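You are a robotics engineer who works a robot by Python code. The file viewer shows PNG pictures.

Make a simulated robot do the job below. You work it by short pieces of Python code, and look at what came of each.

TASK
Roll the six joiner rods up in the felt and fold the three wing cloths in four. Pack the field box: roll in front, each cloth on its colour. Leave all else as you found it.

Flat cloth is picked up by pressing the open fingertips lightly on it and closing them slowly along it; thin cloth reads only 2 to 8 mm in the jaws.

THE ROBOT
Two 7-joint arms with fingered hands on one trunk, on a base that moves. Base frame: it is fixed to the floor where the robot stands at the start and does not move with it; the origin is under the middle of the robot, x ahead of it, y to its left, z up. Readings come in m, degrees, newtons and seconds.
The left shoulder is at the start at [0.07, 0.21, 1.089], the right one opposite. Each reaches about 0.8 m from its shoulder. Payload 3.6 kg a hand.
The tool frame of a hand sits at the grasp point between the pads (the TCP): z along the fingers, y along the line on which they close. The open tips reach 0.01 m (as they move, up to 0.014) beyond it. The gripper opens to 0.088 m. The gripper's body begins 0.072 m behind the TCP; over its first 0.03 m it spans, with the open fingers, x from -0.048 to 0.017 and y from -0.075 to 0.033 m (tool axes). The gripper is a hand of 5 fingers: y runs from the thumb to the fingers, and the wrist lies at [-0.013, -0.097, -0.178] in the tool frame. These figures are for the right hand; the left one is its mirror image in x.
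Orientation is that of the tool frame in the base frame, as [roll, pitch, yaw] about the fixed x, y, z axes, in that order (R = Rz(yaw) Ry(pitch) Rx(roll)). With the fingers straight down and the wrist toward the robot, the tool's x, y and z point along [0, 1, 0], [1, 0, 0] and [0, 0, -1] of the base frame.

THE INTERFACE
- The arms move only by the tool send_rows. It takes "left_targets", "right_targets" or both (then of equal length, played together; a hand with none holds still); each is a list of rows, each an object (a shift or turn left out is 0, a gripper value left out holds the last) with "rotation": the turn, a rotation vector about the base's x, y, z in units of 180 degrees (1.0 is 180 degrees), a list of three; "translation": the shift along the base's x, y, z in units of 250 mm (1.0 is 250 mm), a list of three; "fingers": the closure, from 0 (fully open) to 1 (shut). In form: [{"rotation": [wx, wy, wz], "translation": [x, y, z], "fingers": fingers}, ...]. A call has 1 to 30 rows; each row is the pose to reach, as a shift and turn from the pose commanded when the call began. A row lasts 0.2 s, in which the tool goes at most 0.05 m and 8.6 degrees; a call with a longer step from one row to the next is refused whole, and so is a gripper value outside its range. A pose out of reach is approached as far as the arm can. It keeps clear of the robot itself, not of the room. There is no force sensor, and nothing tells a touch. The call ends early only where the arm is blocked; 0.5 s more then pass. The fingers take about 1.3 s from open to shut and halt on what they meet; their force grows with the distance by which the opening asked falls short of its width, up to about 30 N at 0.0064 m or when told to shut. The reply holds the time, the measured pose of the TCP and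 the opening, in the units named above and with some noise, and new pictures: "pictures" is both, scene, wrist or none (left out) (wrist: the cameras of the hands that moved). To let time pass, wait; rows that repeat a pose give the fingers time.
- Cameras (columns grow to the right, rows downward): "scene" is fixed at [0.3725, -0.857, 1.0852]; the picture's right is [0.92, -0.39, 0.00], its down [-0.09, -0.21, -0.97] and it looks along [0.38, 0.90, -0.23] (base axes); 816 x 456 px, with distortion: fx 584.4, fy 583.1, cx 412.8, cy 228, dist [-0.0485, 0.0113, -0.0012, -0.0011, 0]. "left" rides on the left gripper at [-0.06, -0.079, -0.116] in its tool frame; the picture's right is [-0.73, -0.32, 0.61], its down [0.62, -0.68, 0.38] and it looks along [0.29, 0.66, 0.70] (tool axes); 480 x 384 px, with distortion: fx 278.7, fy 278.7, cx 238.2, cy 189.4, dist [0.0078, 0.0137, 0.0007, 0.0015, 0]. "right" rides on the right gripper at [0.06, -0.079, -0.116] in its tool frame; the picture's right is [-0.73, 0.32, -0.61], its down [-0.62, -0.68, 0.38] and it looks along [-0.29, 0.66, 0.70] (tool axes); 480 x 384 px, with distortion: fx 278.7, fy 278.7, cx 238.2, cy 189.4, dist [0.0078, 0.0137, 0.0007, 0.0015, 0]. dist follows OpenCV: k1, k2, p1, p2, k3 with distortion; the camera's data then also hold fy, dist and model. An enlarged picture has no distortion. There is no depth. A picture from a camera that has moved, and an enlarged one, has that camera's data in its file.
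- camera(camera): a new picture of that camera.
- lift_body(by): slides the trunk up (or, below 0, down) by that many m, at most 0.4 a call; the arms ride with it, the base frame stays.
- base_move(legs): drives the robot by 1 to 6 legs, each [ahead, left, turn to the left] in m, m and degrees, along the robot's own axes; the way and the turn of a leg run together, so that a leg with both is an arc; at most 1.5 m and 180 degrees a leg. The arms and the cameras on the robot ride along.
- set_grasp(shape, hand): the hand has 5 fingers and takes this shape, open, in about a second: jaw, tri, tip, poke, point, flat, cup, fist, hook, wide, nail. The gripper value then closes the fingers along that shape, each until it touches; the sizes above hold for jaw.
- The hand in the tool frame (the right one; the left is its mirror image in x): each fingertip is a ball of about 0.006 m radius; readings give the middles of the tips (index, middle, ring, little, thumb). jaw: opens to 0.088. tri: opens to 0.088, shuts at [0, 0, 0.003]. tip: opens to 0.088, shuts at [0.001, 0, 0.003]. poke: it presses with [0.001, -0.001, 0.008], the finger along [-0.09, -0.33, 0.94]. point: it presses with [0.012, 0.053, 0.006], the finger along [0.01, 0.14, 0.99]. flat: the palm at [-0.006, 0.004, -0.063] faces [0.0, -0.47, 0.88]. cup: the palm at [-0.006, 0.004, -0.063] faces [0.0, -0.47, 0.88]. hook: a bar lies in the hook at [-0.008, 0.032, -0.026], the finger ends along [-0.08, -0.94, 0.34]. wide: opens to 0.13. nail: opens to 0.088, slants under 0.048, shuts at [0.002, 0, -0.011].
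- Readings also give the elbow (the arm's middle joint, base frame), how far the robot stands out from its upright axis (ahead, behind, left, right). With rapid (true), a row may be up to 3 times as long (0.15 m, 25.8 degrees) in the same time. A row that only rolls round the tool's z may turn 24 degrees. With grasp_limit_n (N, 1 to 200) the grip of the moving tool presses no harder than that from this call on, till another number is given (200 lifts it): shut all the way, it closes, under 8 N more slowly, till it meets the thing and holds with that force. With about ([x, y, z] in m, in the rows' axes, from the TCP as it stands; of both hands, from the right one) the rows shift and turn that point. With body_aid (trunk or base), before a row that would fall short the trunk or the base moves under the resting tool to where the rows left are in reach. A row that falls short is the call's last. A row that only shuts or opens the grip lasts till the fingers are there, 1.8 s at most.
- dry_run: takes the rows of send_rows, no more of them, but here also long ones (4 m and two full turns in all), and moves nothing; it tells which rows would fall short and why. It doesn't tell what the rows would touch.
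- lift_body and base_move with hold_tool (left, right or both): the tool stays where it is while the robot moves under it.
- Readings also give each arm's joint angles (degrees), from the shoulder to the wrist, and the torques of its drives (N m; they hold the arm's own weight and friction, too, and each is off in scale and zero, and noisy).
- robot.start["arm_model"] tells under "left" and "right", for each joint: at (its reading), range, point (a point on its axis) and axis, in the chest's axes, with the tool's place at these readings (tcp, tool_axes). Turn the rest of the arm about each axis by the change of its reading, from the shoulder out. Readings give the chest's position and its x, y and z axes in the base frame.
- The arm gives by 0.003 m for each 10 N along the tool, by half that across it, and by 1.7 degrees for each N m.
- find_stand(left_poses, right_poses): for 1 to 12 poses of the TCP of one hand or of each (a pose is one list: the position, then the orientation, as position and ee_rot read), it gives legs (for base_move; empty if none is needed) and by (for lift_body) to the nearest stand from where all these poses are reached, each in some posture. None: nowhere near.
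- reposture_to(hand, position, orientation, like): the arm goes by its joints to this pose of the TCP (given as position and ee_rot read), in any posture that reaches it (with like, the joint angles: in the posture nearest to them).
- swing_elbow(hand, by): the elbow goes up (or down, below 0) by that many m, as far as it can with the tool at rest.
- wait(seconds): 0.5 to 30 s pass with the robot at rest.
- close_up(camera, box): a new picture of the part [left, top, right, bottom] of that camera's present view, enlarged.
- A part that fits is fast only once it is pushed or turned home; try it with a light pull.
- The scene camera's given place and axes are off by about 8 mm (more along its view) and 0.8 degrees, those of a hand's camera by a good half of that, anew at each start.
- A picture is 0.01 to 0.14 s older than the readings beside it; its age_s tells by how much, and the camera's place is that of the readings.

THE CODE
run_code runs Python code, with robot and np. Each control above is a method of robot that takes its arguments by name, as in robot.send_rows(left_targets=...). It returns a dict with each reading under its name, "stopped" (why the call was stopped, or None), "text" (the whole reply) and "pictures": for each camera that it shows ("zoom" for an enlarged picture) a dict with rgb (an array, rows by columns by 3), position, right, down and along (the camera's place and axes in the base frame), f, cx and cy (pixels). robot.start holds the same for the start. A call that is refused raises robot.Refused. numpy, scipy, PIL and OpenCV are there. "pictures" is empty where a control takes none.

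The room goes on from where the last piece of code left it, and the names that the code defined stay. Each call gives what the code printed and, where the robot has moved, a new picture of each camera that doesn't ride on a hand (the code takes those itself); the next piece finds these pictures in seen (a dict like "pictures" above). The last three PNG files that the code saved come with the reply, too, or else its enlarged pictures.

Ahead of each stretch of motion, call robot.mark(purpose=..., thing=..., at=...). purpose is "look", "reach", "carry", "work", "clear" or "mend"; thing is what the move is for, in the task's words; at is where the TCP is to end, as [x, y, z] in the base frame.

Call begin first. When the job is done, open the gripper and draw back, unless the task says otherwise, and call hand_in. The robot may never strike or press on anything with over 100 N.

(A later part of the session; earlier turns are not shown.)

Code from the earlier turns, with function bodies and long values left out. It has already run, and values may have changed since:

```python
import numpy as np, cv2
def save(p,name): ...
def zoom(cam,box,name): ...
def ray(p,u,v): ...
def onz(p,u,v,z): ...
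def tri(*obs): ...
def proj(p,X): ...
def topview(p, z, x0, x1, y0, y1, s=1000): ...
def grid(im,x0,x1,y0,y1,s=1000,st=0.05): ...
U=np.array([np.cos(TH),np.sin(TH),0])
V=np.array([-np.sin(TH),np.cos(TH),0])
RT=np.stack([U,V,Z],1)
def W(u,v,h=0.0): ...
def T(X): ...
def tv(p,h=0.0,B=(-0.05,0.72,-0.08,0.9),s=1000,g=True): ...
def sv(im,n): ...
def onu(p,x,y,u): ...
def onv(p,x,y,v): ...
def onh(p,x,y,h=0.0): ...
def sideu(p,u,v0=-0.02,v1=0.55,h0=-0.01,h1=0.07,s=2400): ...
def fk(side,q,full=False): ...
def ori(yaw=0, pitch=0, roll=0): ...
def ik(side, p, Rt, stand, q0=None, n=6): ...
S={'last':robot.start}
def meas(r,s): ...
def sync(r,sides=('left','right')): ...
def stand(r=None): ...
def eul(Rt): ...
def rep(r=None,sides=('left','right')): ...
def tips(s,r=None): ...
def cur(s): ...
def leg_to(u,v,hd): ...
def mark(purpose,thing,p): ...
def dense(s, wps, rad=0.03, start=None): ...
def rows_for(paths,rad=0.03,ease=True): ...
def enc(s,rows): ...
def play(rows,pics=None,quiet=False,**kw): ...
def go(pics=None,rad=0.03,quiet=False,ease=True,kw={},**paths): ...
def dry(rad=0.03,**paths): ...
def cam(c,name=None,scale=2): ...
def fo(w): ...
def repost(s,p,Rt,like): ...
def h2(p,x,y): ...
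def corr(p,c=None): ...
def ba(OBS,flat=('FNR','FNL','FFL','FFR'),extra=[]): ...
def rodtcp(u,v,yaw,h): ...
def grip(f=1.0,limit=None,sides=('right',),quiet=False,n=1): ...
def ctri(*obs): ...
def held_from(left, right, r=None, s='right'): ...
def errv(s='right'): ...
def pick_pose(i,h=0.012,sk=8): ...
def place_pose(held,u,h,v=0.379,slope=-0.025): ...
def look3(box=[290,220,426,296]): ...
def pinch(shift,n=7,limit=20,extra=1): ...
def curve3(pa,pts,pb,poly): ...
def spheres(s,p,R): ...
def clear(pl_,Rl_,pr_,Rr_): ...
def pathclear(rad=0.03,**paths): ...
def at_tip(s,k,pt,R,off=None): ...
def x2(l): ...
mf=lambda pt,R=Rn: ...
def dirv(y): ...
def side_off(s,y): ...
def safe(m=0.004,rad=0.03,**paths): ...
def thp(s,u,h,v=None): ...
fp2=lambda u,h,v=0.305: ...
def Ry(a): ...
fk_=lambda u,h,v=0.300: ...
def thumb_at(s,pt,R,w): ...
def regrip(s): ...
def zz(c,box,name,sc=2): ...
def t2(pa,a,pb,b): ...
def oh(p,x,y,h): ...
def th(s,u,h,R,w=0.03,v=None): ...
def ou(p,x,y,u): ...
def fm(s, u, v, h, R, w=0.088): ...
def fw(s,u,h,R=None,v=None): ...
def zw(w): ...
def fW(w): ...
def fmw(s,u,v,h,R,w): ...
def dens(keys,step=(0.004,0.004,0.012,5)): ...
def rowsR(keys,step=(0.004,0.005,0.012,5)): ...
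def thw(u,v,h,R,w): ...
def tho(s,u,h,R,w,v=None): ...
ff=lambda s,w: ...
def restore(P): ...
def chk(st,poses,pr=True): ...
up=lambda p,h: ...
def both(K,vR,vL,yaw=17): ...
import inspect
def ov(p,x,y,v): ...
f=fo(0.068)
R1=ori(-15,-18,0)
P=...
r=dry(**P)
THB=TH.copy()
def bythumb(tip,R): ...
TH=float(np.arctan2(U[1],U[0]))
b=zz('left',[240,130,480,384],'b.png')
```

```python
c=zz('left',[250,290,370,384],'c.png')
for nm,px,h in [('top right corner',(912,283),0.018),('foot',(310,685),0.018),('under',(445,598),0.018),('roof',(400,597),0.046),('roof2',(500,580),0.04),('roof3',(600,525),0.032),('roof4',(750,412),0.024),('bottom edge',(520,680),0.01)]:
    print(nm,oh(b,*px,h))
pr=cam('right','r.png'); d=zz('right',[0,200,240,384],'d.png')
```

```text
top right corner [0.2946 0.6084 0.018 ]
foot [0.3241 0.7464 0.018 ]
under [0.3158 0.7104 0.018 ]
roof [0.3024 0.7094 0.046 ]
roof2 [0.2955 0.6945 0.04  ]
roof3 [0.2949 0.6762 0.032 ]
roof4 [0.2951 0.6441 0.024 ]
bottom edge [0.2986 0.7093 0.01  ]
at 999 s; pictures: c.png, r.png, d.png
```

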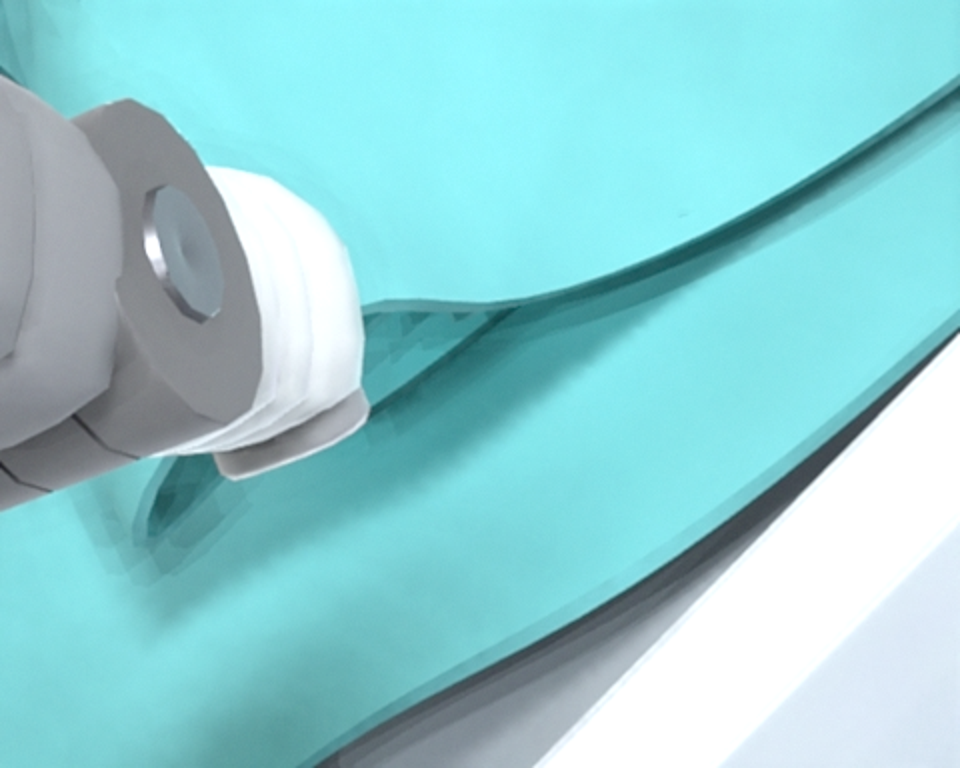

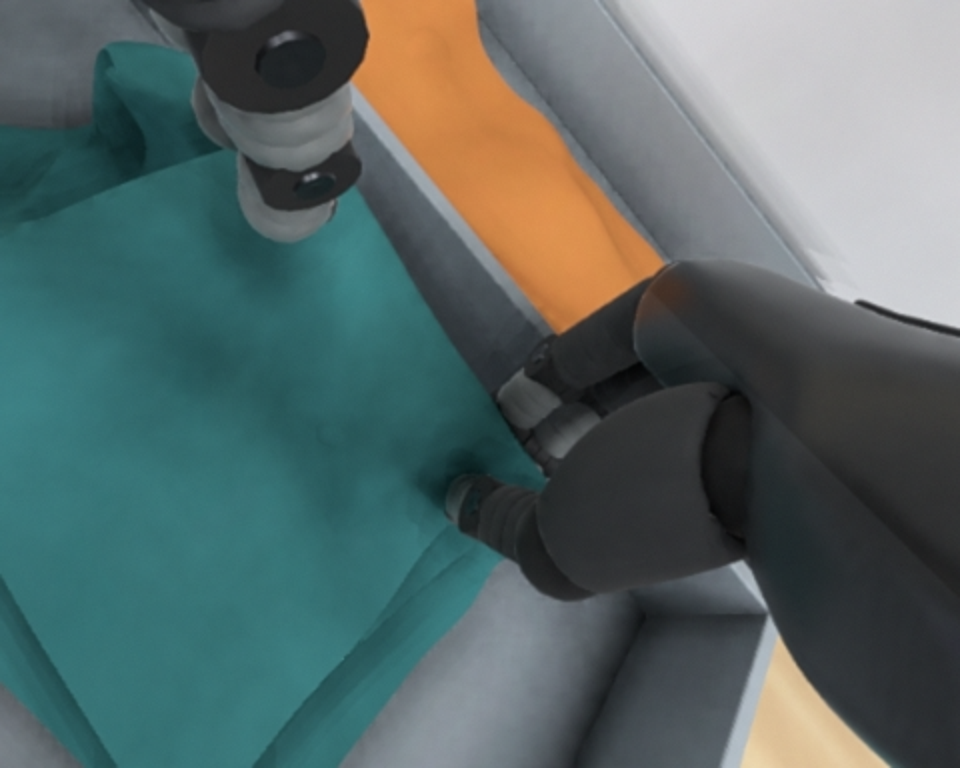

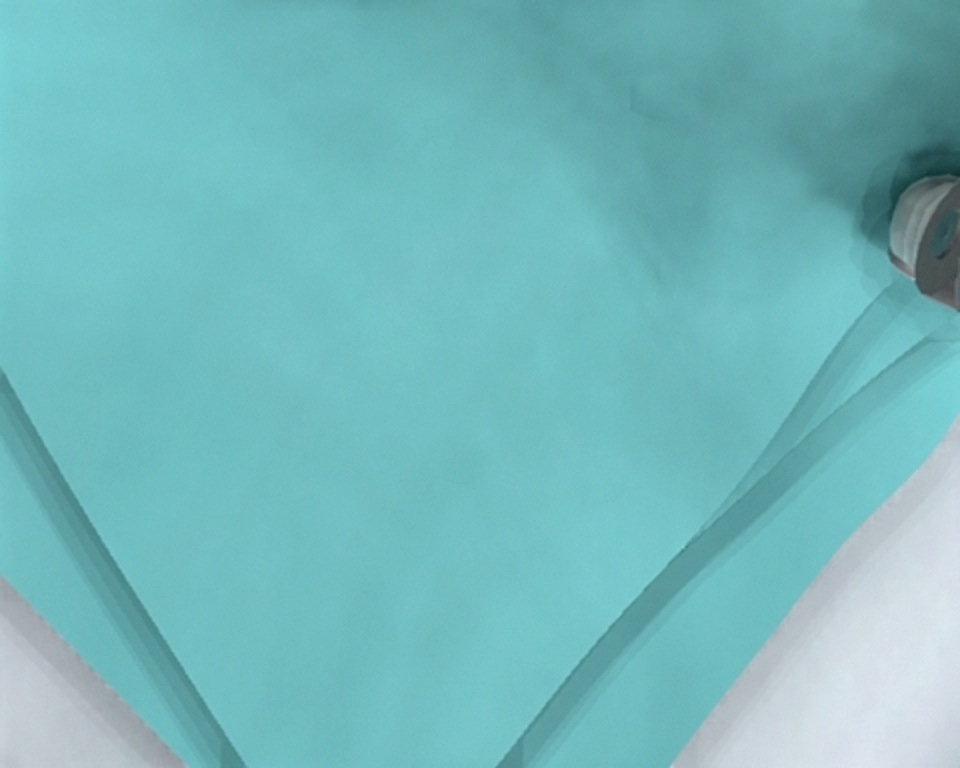

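```python
mark('mend','teal wing cloth',(0.368,0.738,0.045))
R2=ori(-15,-30,0)
P=dict(left=[(bythumb((0.334,0.721,0.072),R2),R2,f,0.012),(bythumb((0.336,0.7225,0.0235),R2),R2,f,0.008),(bythumb((0.336,0.750,0.0225),R2),R2,f,0.005)])
safe(rad=0.008,**P); r=dry(0.008,**P); assert 'every row' in r['text']
r=go(rad=0.008,**P); print(tips('left'))
pl=cam('left','l.png'); pr=cam('right','r.png'); a=zz('scene',[420,150,600,250],'a.png')
```

```text
clear 0.009
16 rows: every row is in reach
left fingertips at the last pose, as now bent (base frame): [[1.047, 0.166, 0.883], [1.056, 0.177, 0.884], [1.064, 0.189, 0.887], [1.066, 0.203, 0.897], [0.994, 0.212, 0.843]]
t 1002.3 stopped None stand [-0.283  0.648  0.1    1.24 ]
  left at [0.3687 0.7421 0.0451] [-15.1 -30.2   0.2] err [ 0.2  0.8 -0.2] w 0.0687 q [56, 32, -88, 80, -16, -35, 94]
[[0.4026 0.7283 0.0623]
 [0.406  0.741  0.0623]
 [0.4092 0.7542 0.0657]
 [0.4065 0.769  0.0761]
 [0.3361 0.7514 0.0225]]
at 1002 s; pictures: scene, l.png, r.png, a.png
```

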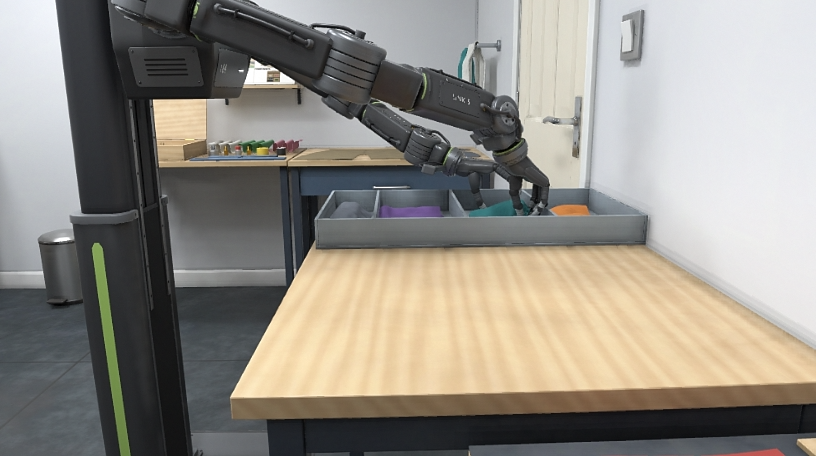

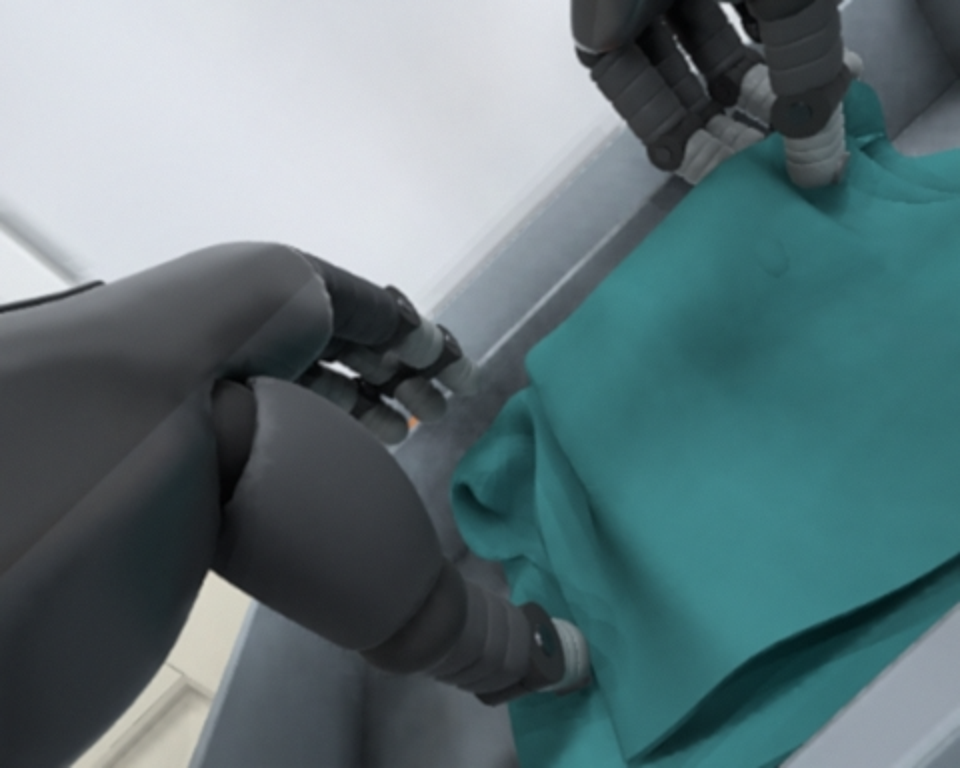

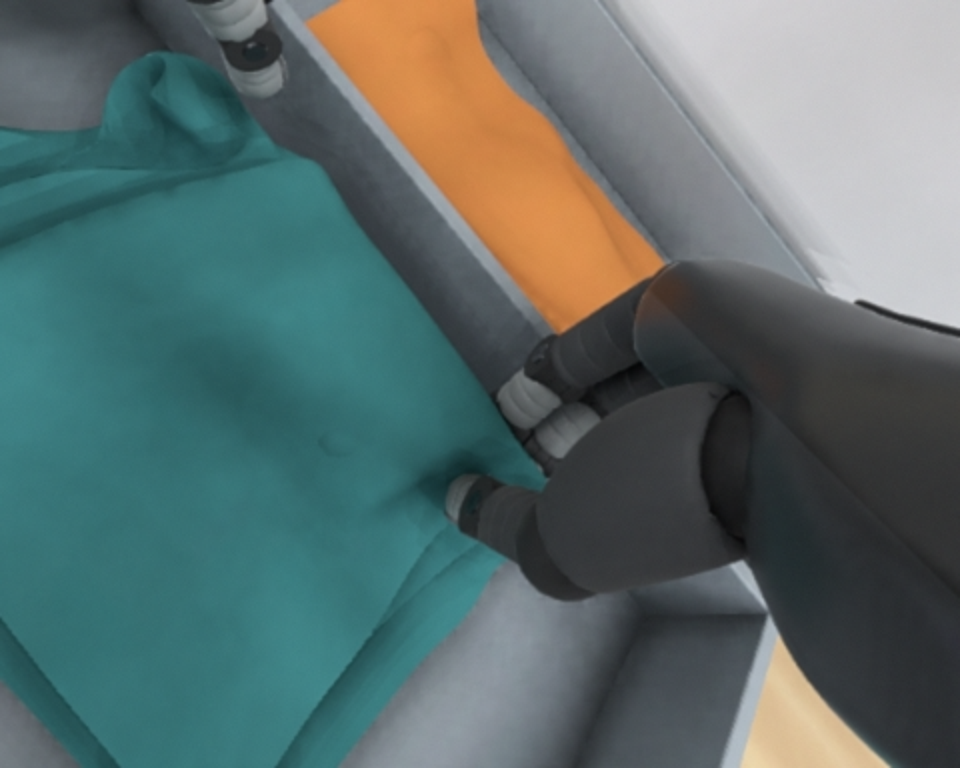

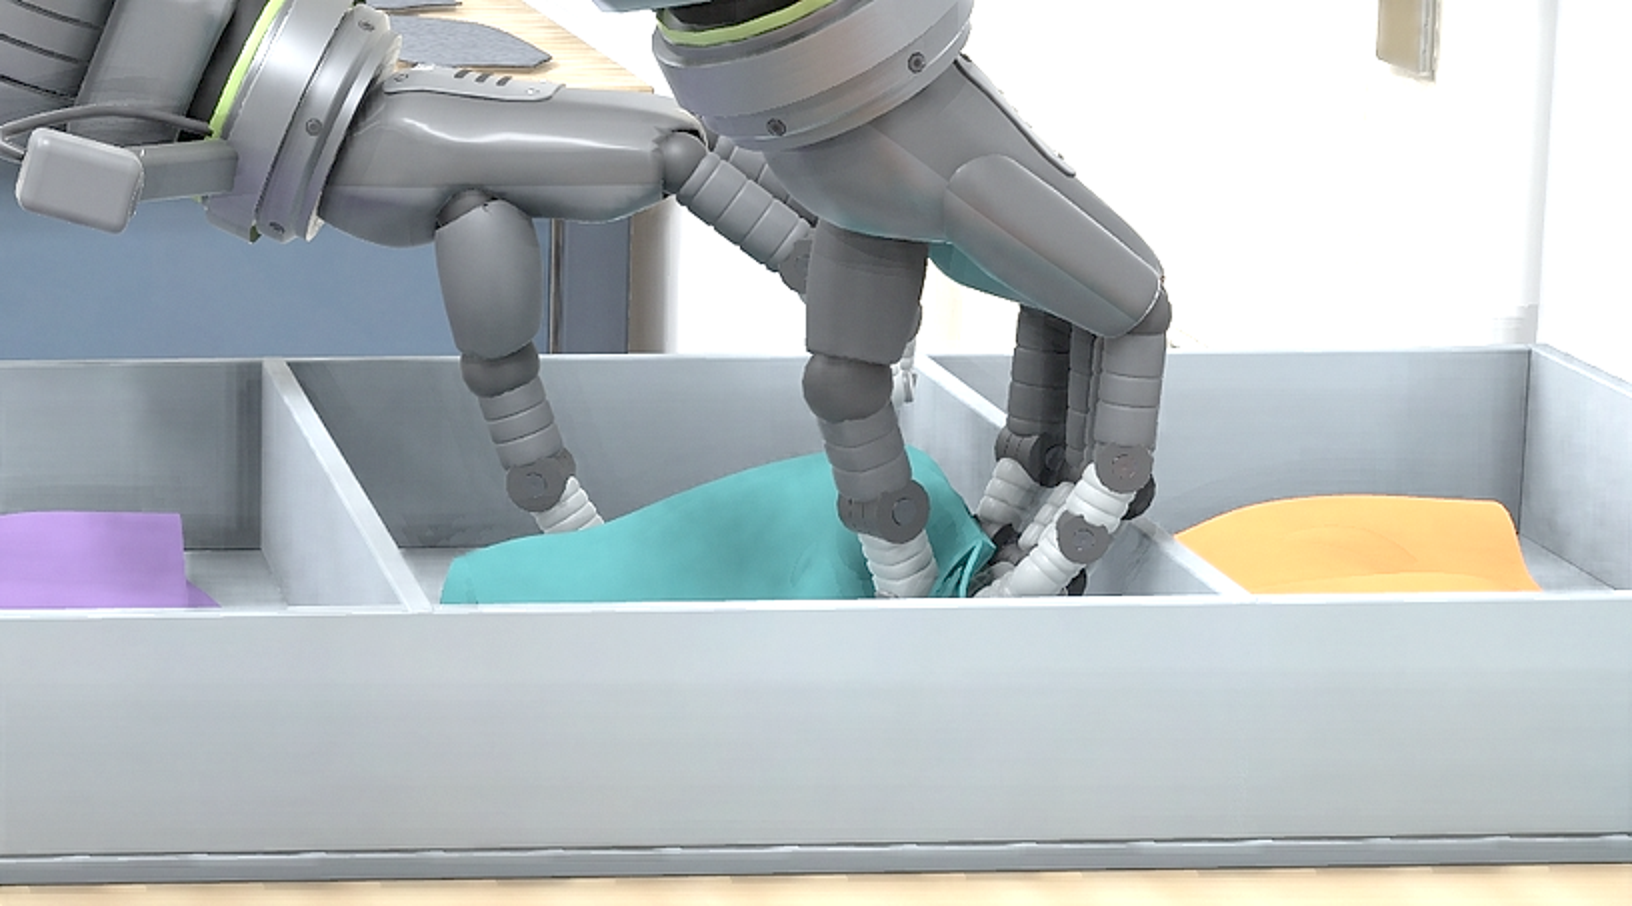

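```python
R3=ori(-15,-12,0)
P=dict(left=[(bythumb((0.336,0.753,0.05),R2),R2,f,0.010),(bythumb((0.325,0.775,0.095),R3),R3,f,0.02)])
safe(**P); r=go(**P)
pl=cam('left','l.png'); pr=cam('right'); b=zz('left',[250,150,480,384],'b.png'); a=zz('scene',[460,185,540,225],'a.png')
B=(0.26,0.44,0.57,0.82)
sv(np.hstack([tv(corr(pl),0.022,B,3000),tv(corr(pr),0.022,B,3000)]),'t.png')
```

```text
clear 0.057
t 1004.3 stopped None stand [-0.283  0.648  0.1    1.24 ]
  left at [0.3625 0.764  0.1048] [-14.8 -12.3   0.1] err [-0.1 -0.9 -1.6] w 0.0687 q [79, 36, -102, 87, 32, -40, 69]
at 1004 s; pictures: scene, b.png, a.png, t.png
```

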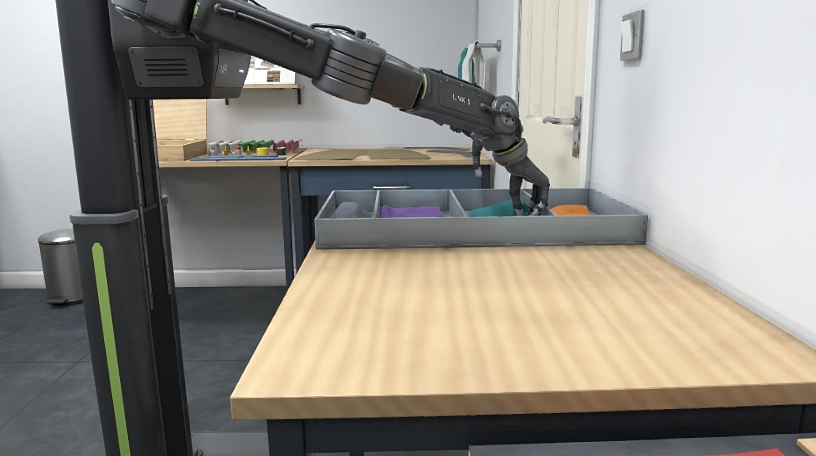

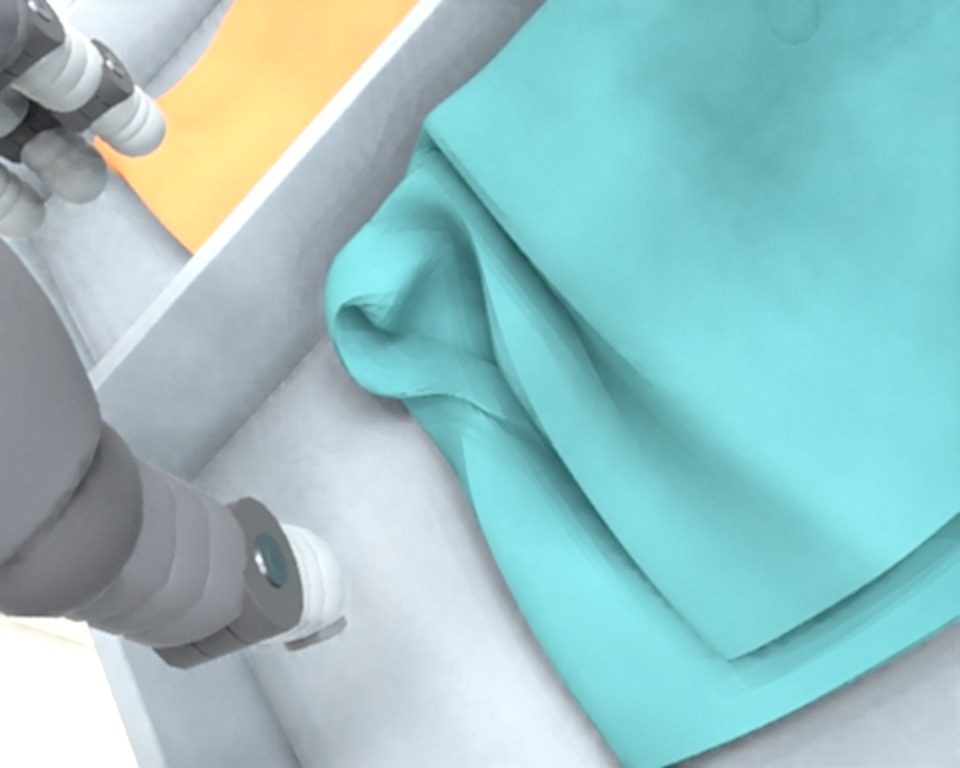

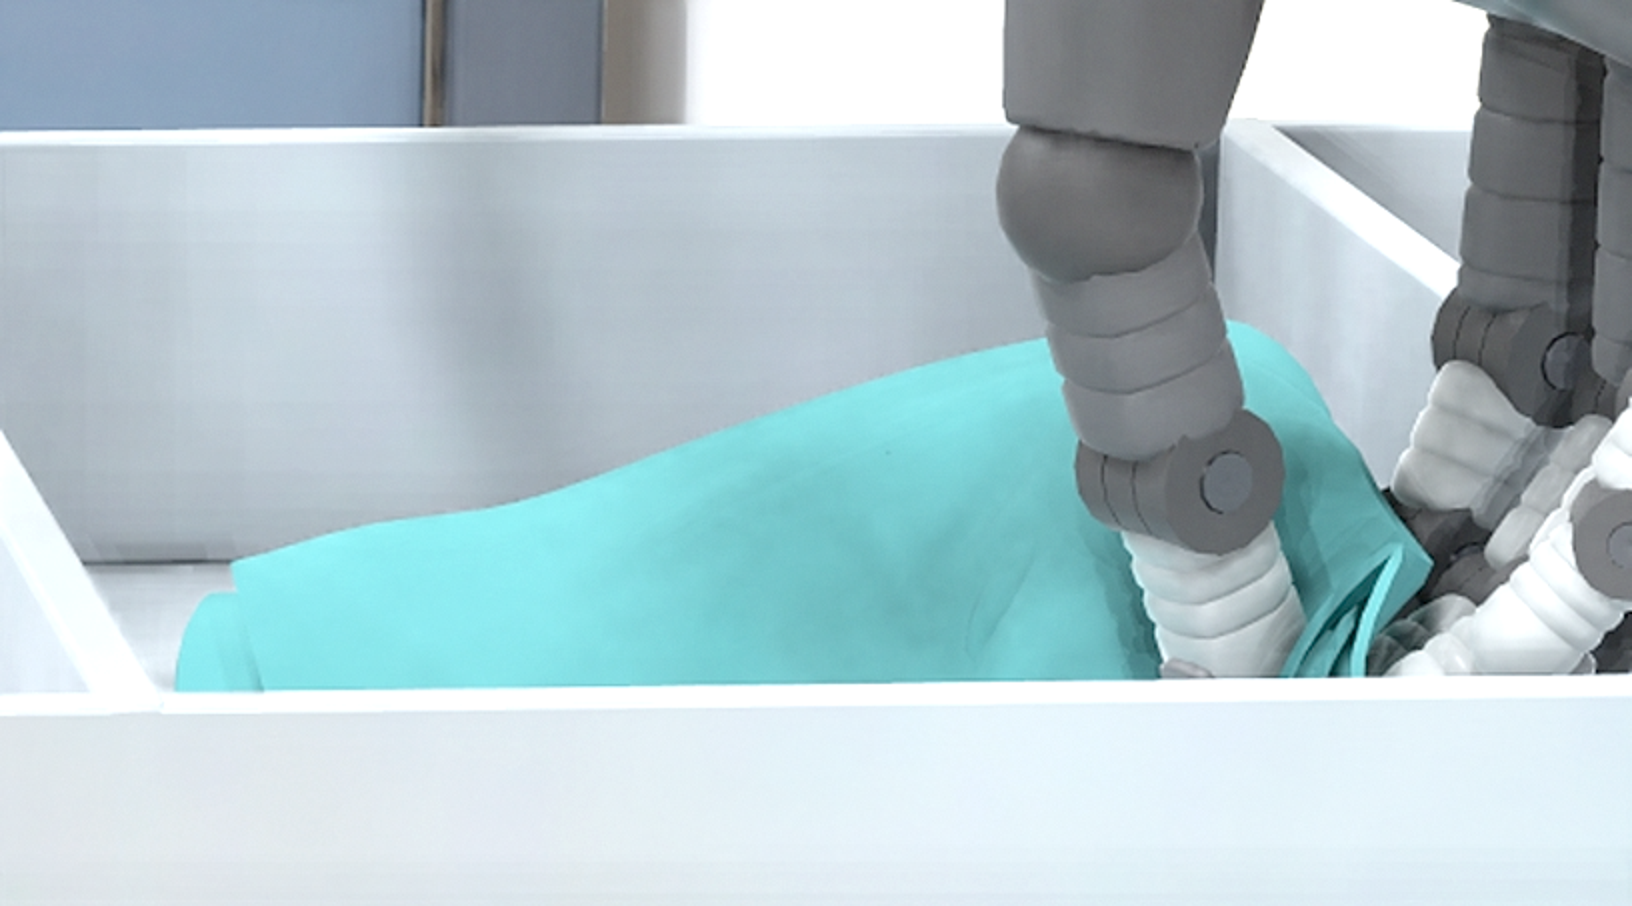

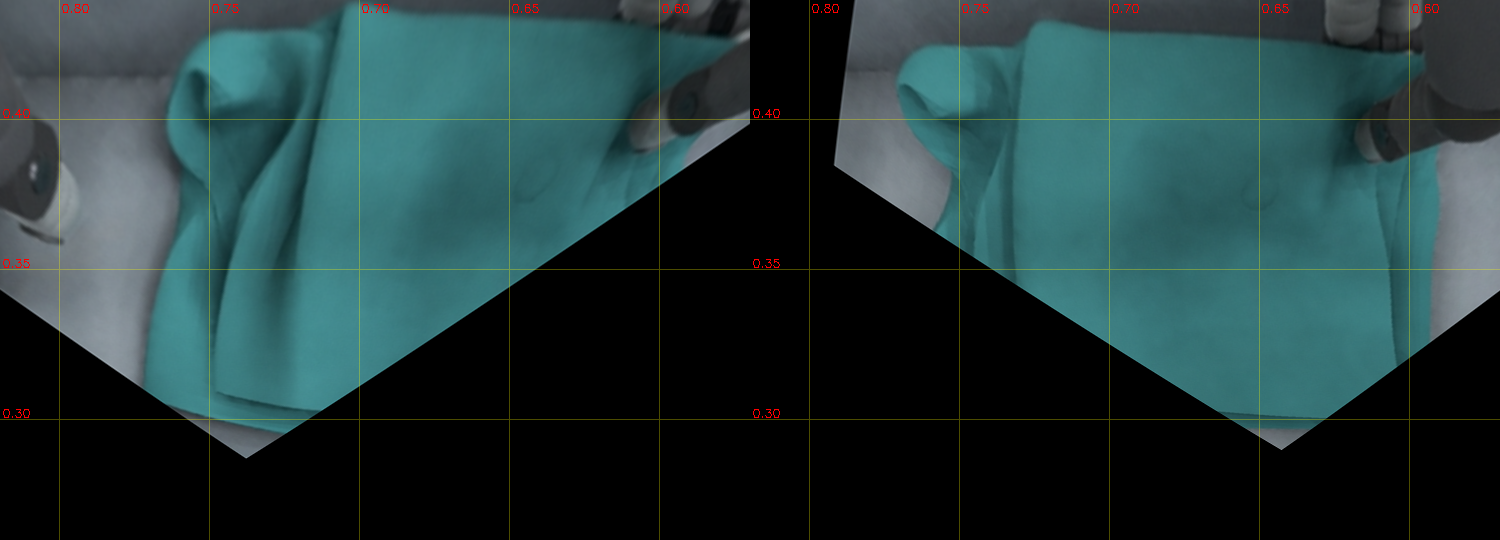

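```python
mark('clear','teal wing cloth',(0.36,0.60,0.115))
p,R=cur('right'); f3=fo(0.03)
P=dict(right=[(p+[-0.014,-0.003,-0.002],R,f3,0.003),(p+[-0.010,-0.003,0.022],ori(16,2,3),f3,0.006),(p+[0.008,-0.003,0.038],ori(16,-6,2),f3,0.008),(p+[-0.005,-0.012,0.08],ori(15,-12,0),fo(0.05),0.018)])
safe(rad=0.012,**P); r=go(rad=0.012,**P)
pl=cam('left','l.png'); pr=cam('right','r.png'); a=zz('scene',[460,185,560,225],'a.png')
B=(0.26,0.44,0.57,0.82)
sv(np.hstack([tv(corr(pl),0.022,B,3000),tv(corr(pr),0.022,B,3000)]),'t.png')
```

```text
clear 0.045
t 1007.8 stopped None stand [-0.283  0.648  0.1    1.242]
  right at [0.3835 0.6016 0.1163] [ 14.8 -12.1   0. ] err [-0.5 -1.4  0.3] w 0.0495 q [71, 24, -87, 78, 32, -48, 59]
at 1008 s; pictures: scene, r.png, a.png, t.png
```

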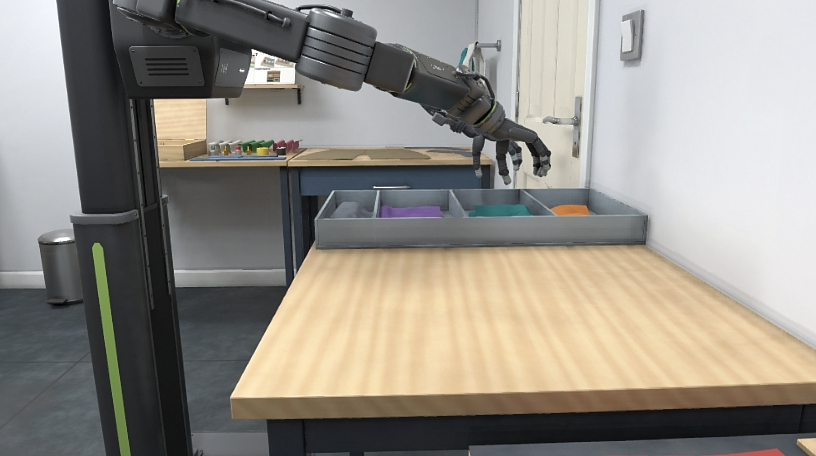

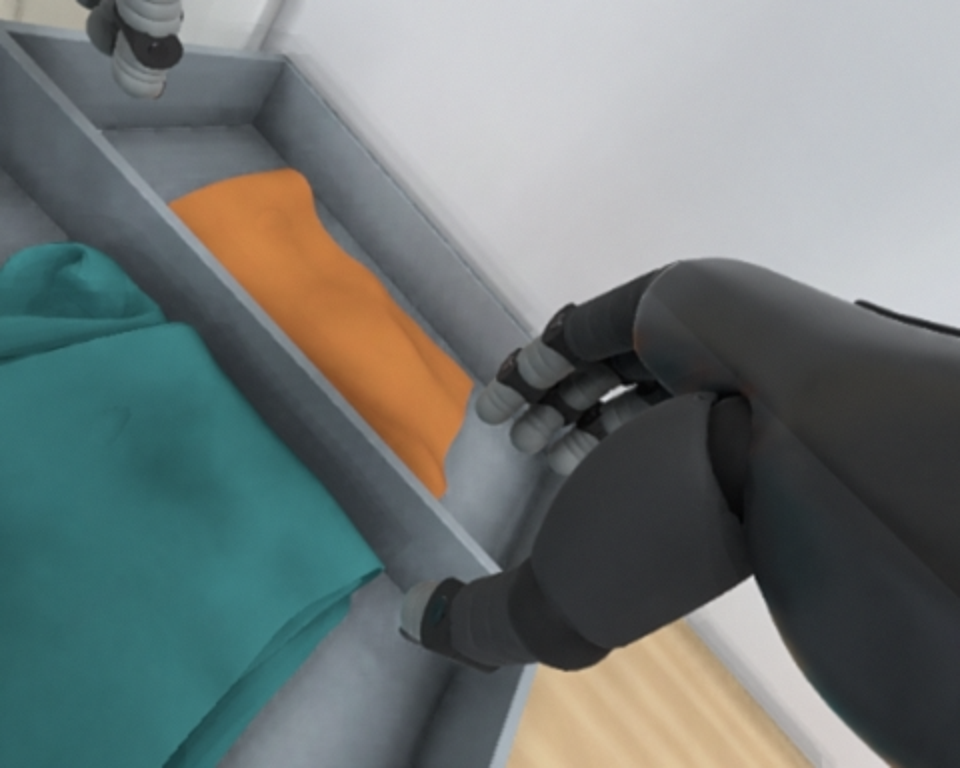

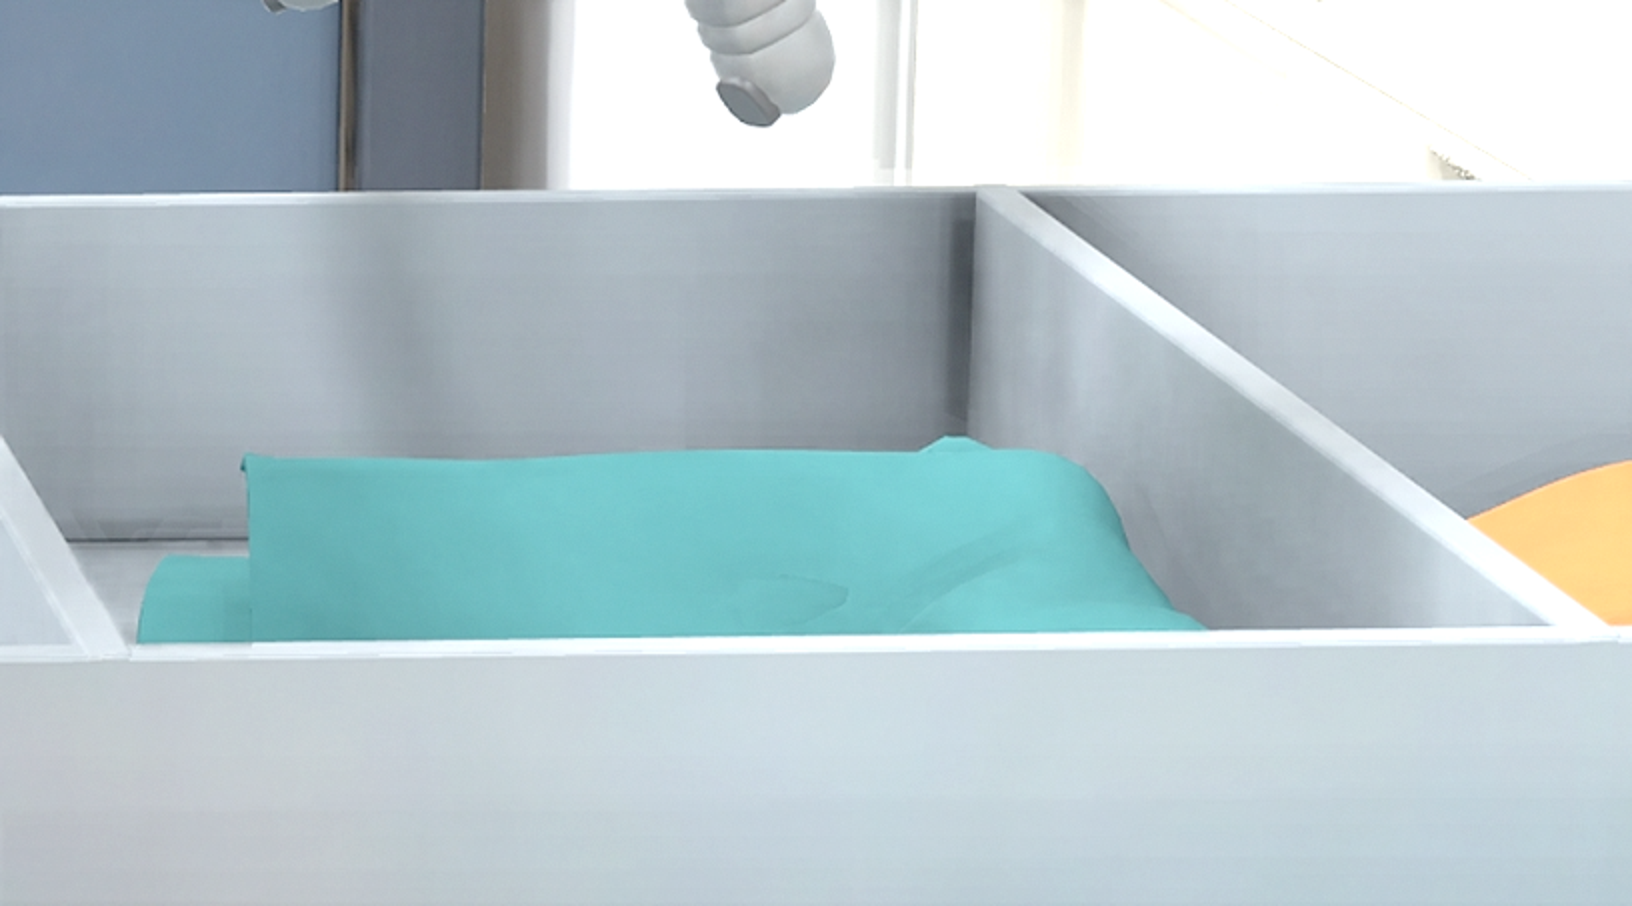

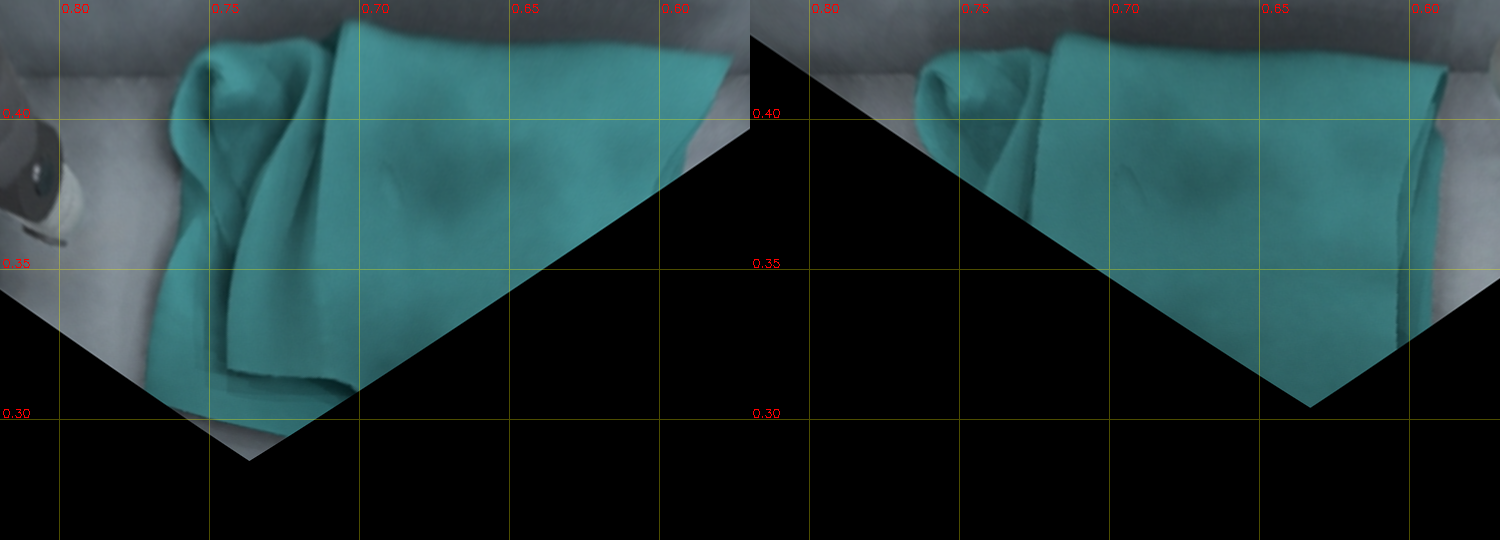

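```python
mark('mend','teal wing cloth',(0.333,0.778,0.019))
f=fo(0.066); Rl=ori(-80,3,0); Rr=ori(15,0,0); f5=fo(0.05)
P=dict(left=[((0.345,0.768,0.105),ori(-55,-3,0),f,0.02),((0.3335,0.7635,0.065),Rl,f,0.014),((0.3335,0.7630,0.0195),Rl,f,0.007)],
       right=[((0.37,0.62,0.095),ori(15,-5,0),f5,0.02),((0.360,0.634,0.06),Rr,f5,0.014),((0.360,0.635,0.016),Rr,f5,0.007)])
safe(**P); r=dry(**P); assert 'every row' in r['text']
r=go(**P); print(tips('left'),tips('right'))
pl=cam('left','l.png'); pr=cam('right','r.png'); a=zz('scene',[440,150,600,240],'a.png')
```

```text
clear 0.051
17 rows: every row is in reach
left fingertips at the last pose, as now bent (base frame): [[0.984, 0.187, 0.835], [0.998, 0.184, 0.835], [1.011, 0.18, 0.838], [1.024, 0.177, 0.85], [1.005, 0.265, 0.839]]
right fingertips at the last pose, as now bent (base frame): [[1.005, 0.097, 0.834], [1.003, 0.082, 0.833], [1.003, 0.069, 0.836], [1.002, 0.056, 0.847], [0.943, 0.099, 0.834]]
t 1011.8 stopped None stand [-0.283  0.648  0.1    1.241]
  left at [0.3346 0.7621 0.0208] [-80.2   2.7   0.2] err [ 1.1 -0.9  1.3] w 0.066 q [70, 20, -96, 42, 122, -53, -74]
  right at [0.3608 0.634  0.0184] [14.8 -0.3  0.1] err [ 0.8 -1.   2.4] w 0.05 q [64, 12, -89, 59, 41, -46, 51]
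[[0.3367 0.7227 0.0163]
 [0.3499 0.7258 0.0162]
 [0.3645 0.7278 0.019 ]
 [0.377  0.7272 0.0308]
 [0.3278 0.8015 0.0199]] [[0.3898 0.6465 0.0162]
 [0.3939 0.6334 0.0151]
 [0.397  0.6202 0.0185]
 [0.4018 0.6079 0.0287]
 [0.331  0.626  0.0152]]
at 1012 s; pictures: scene, l.png, r.png, a.png
```

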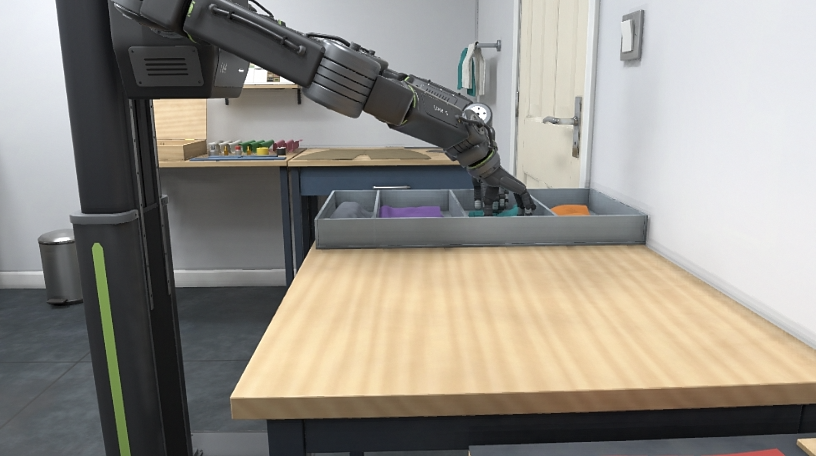

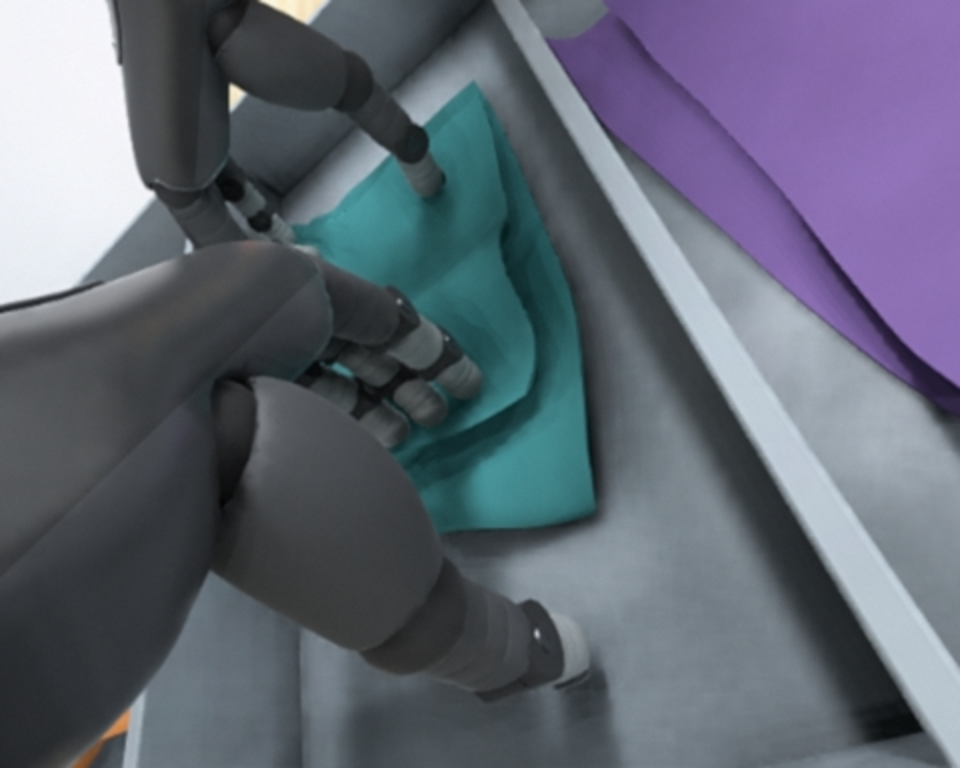

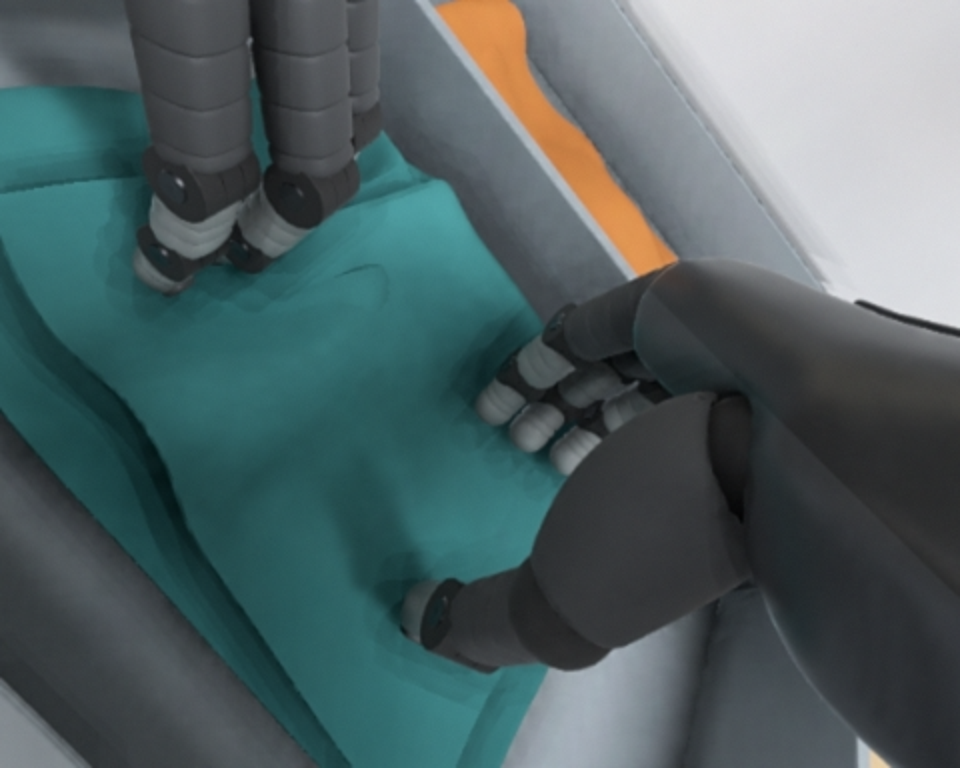

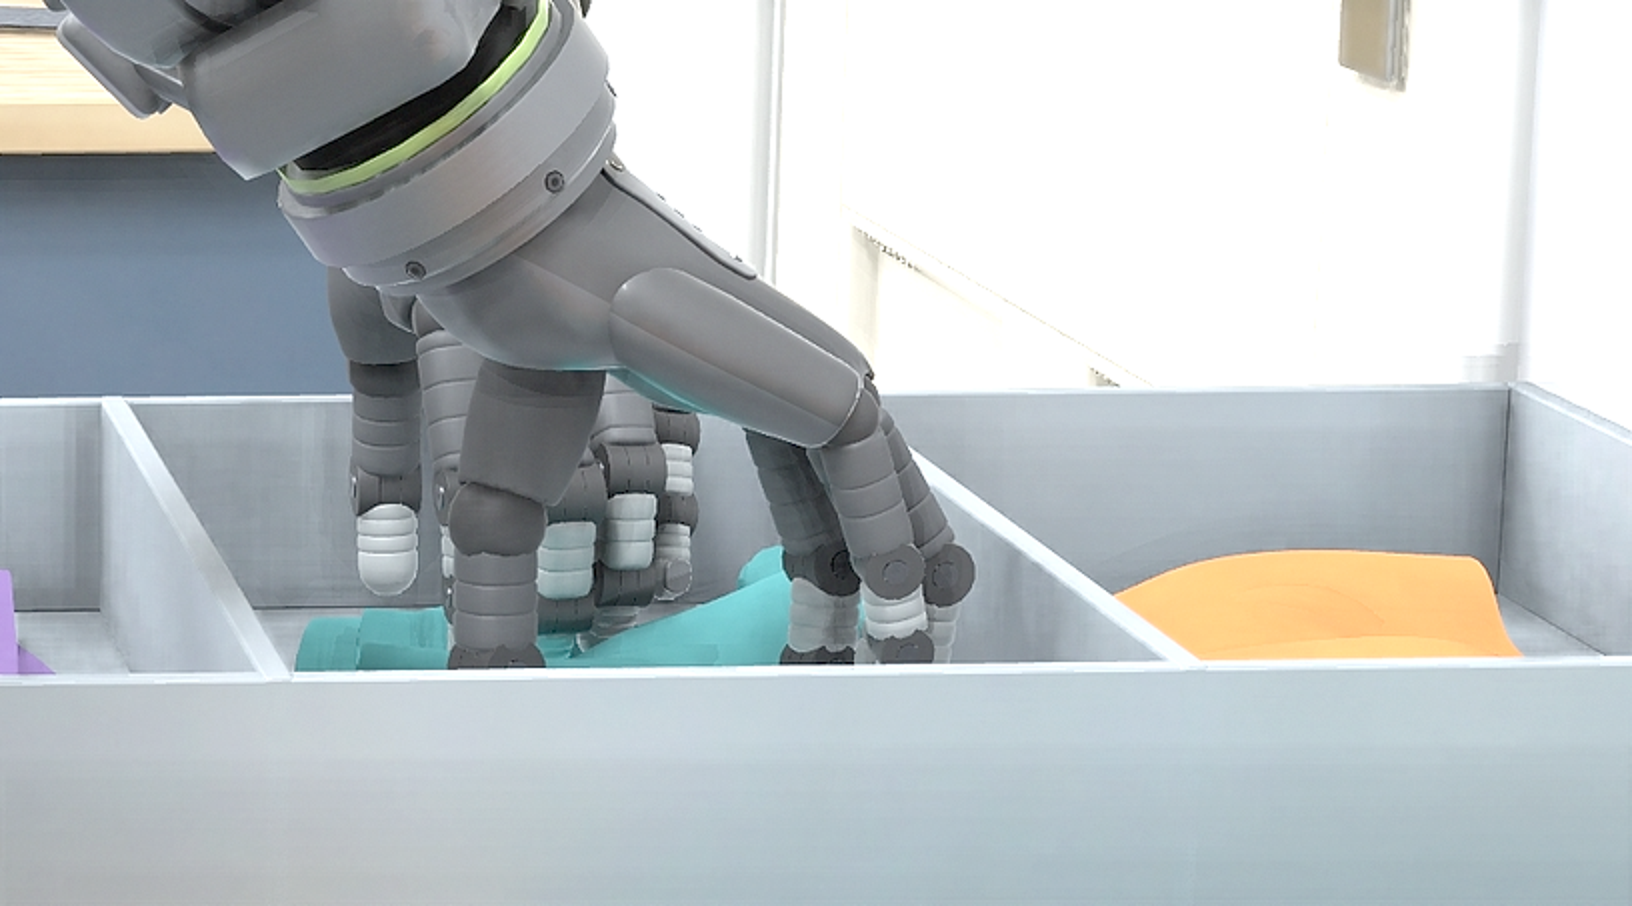

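```python
b=zz('left',[190,100,310,270],'b.png'); c=zz('right',[0,70,130,280],'c.png'); d=zz('left',[195,180,285,252],'d.png')
```

```text
at 1012 s; pictures: b.png, c.png, d.png
```

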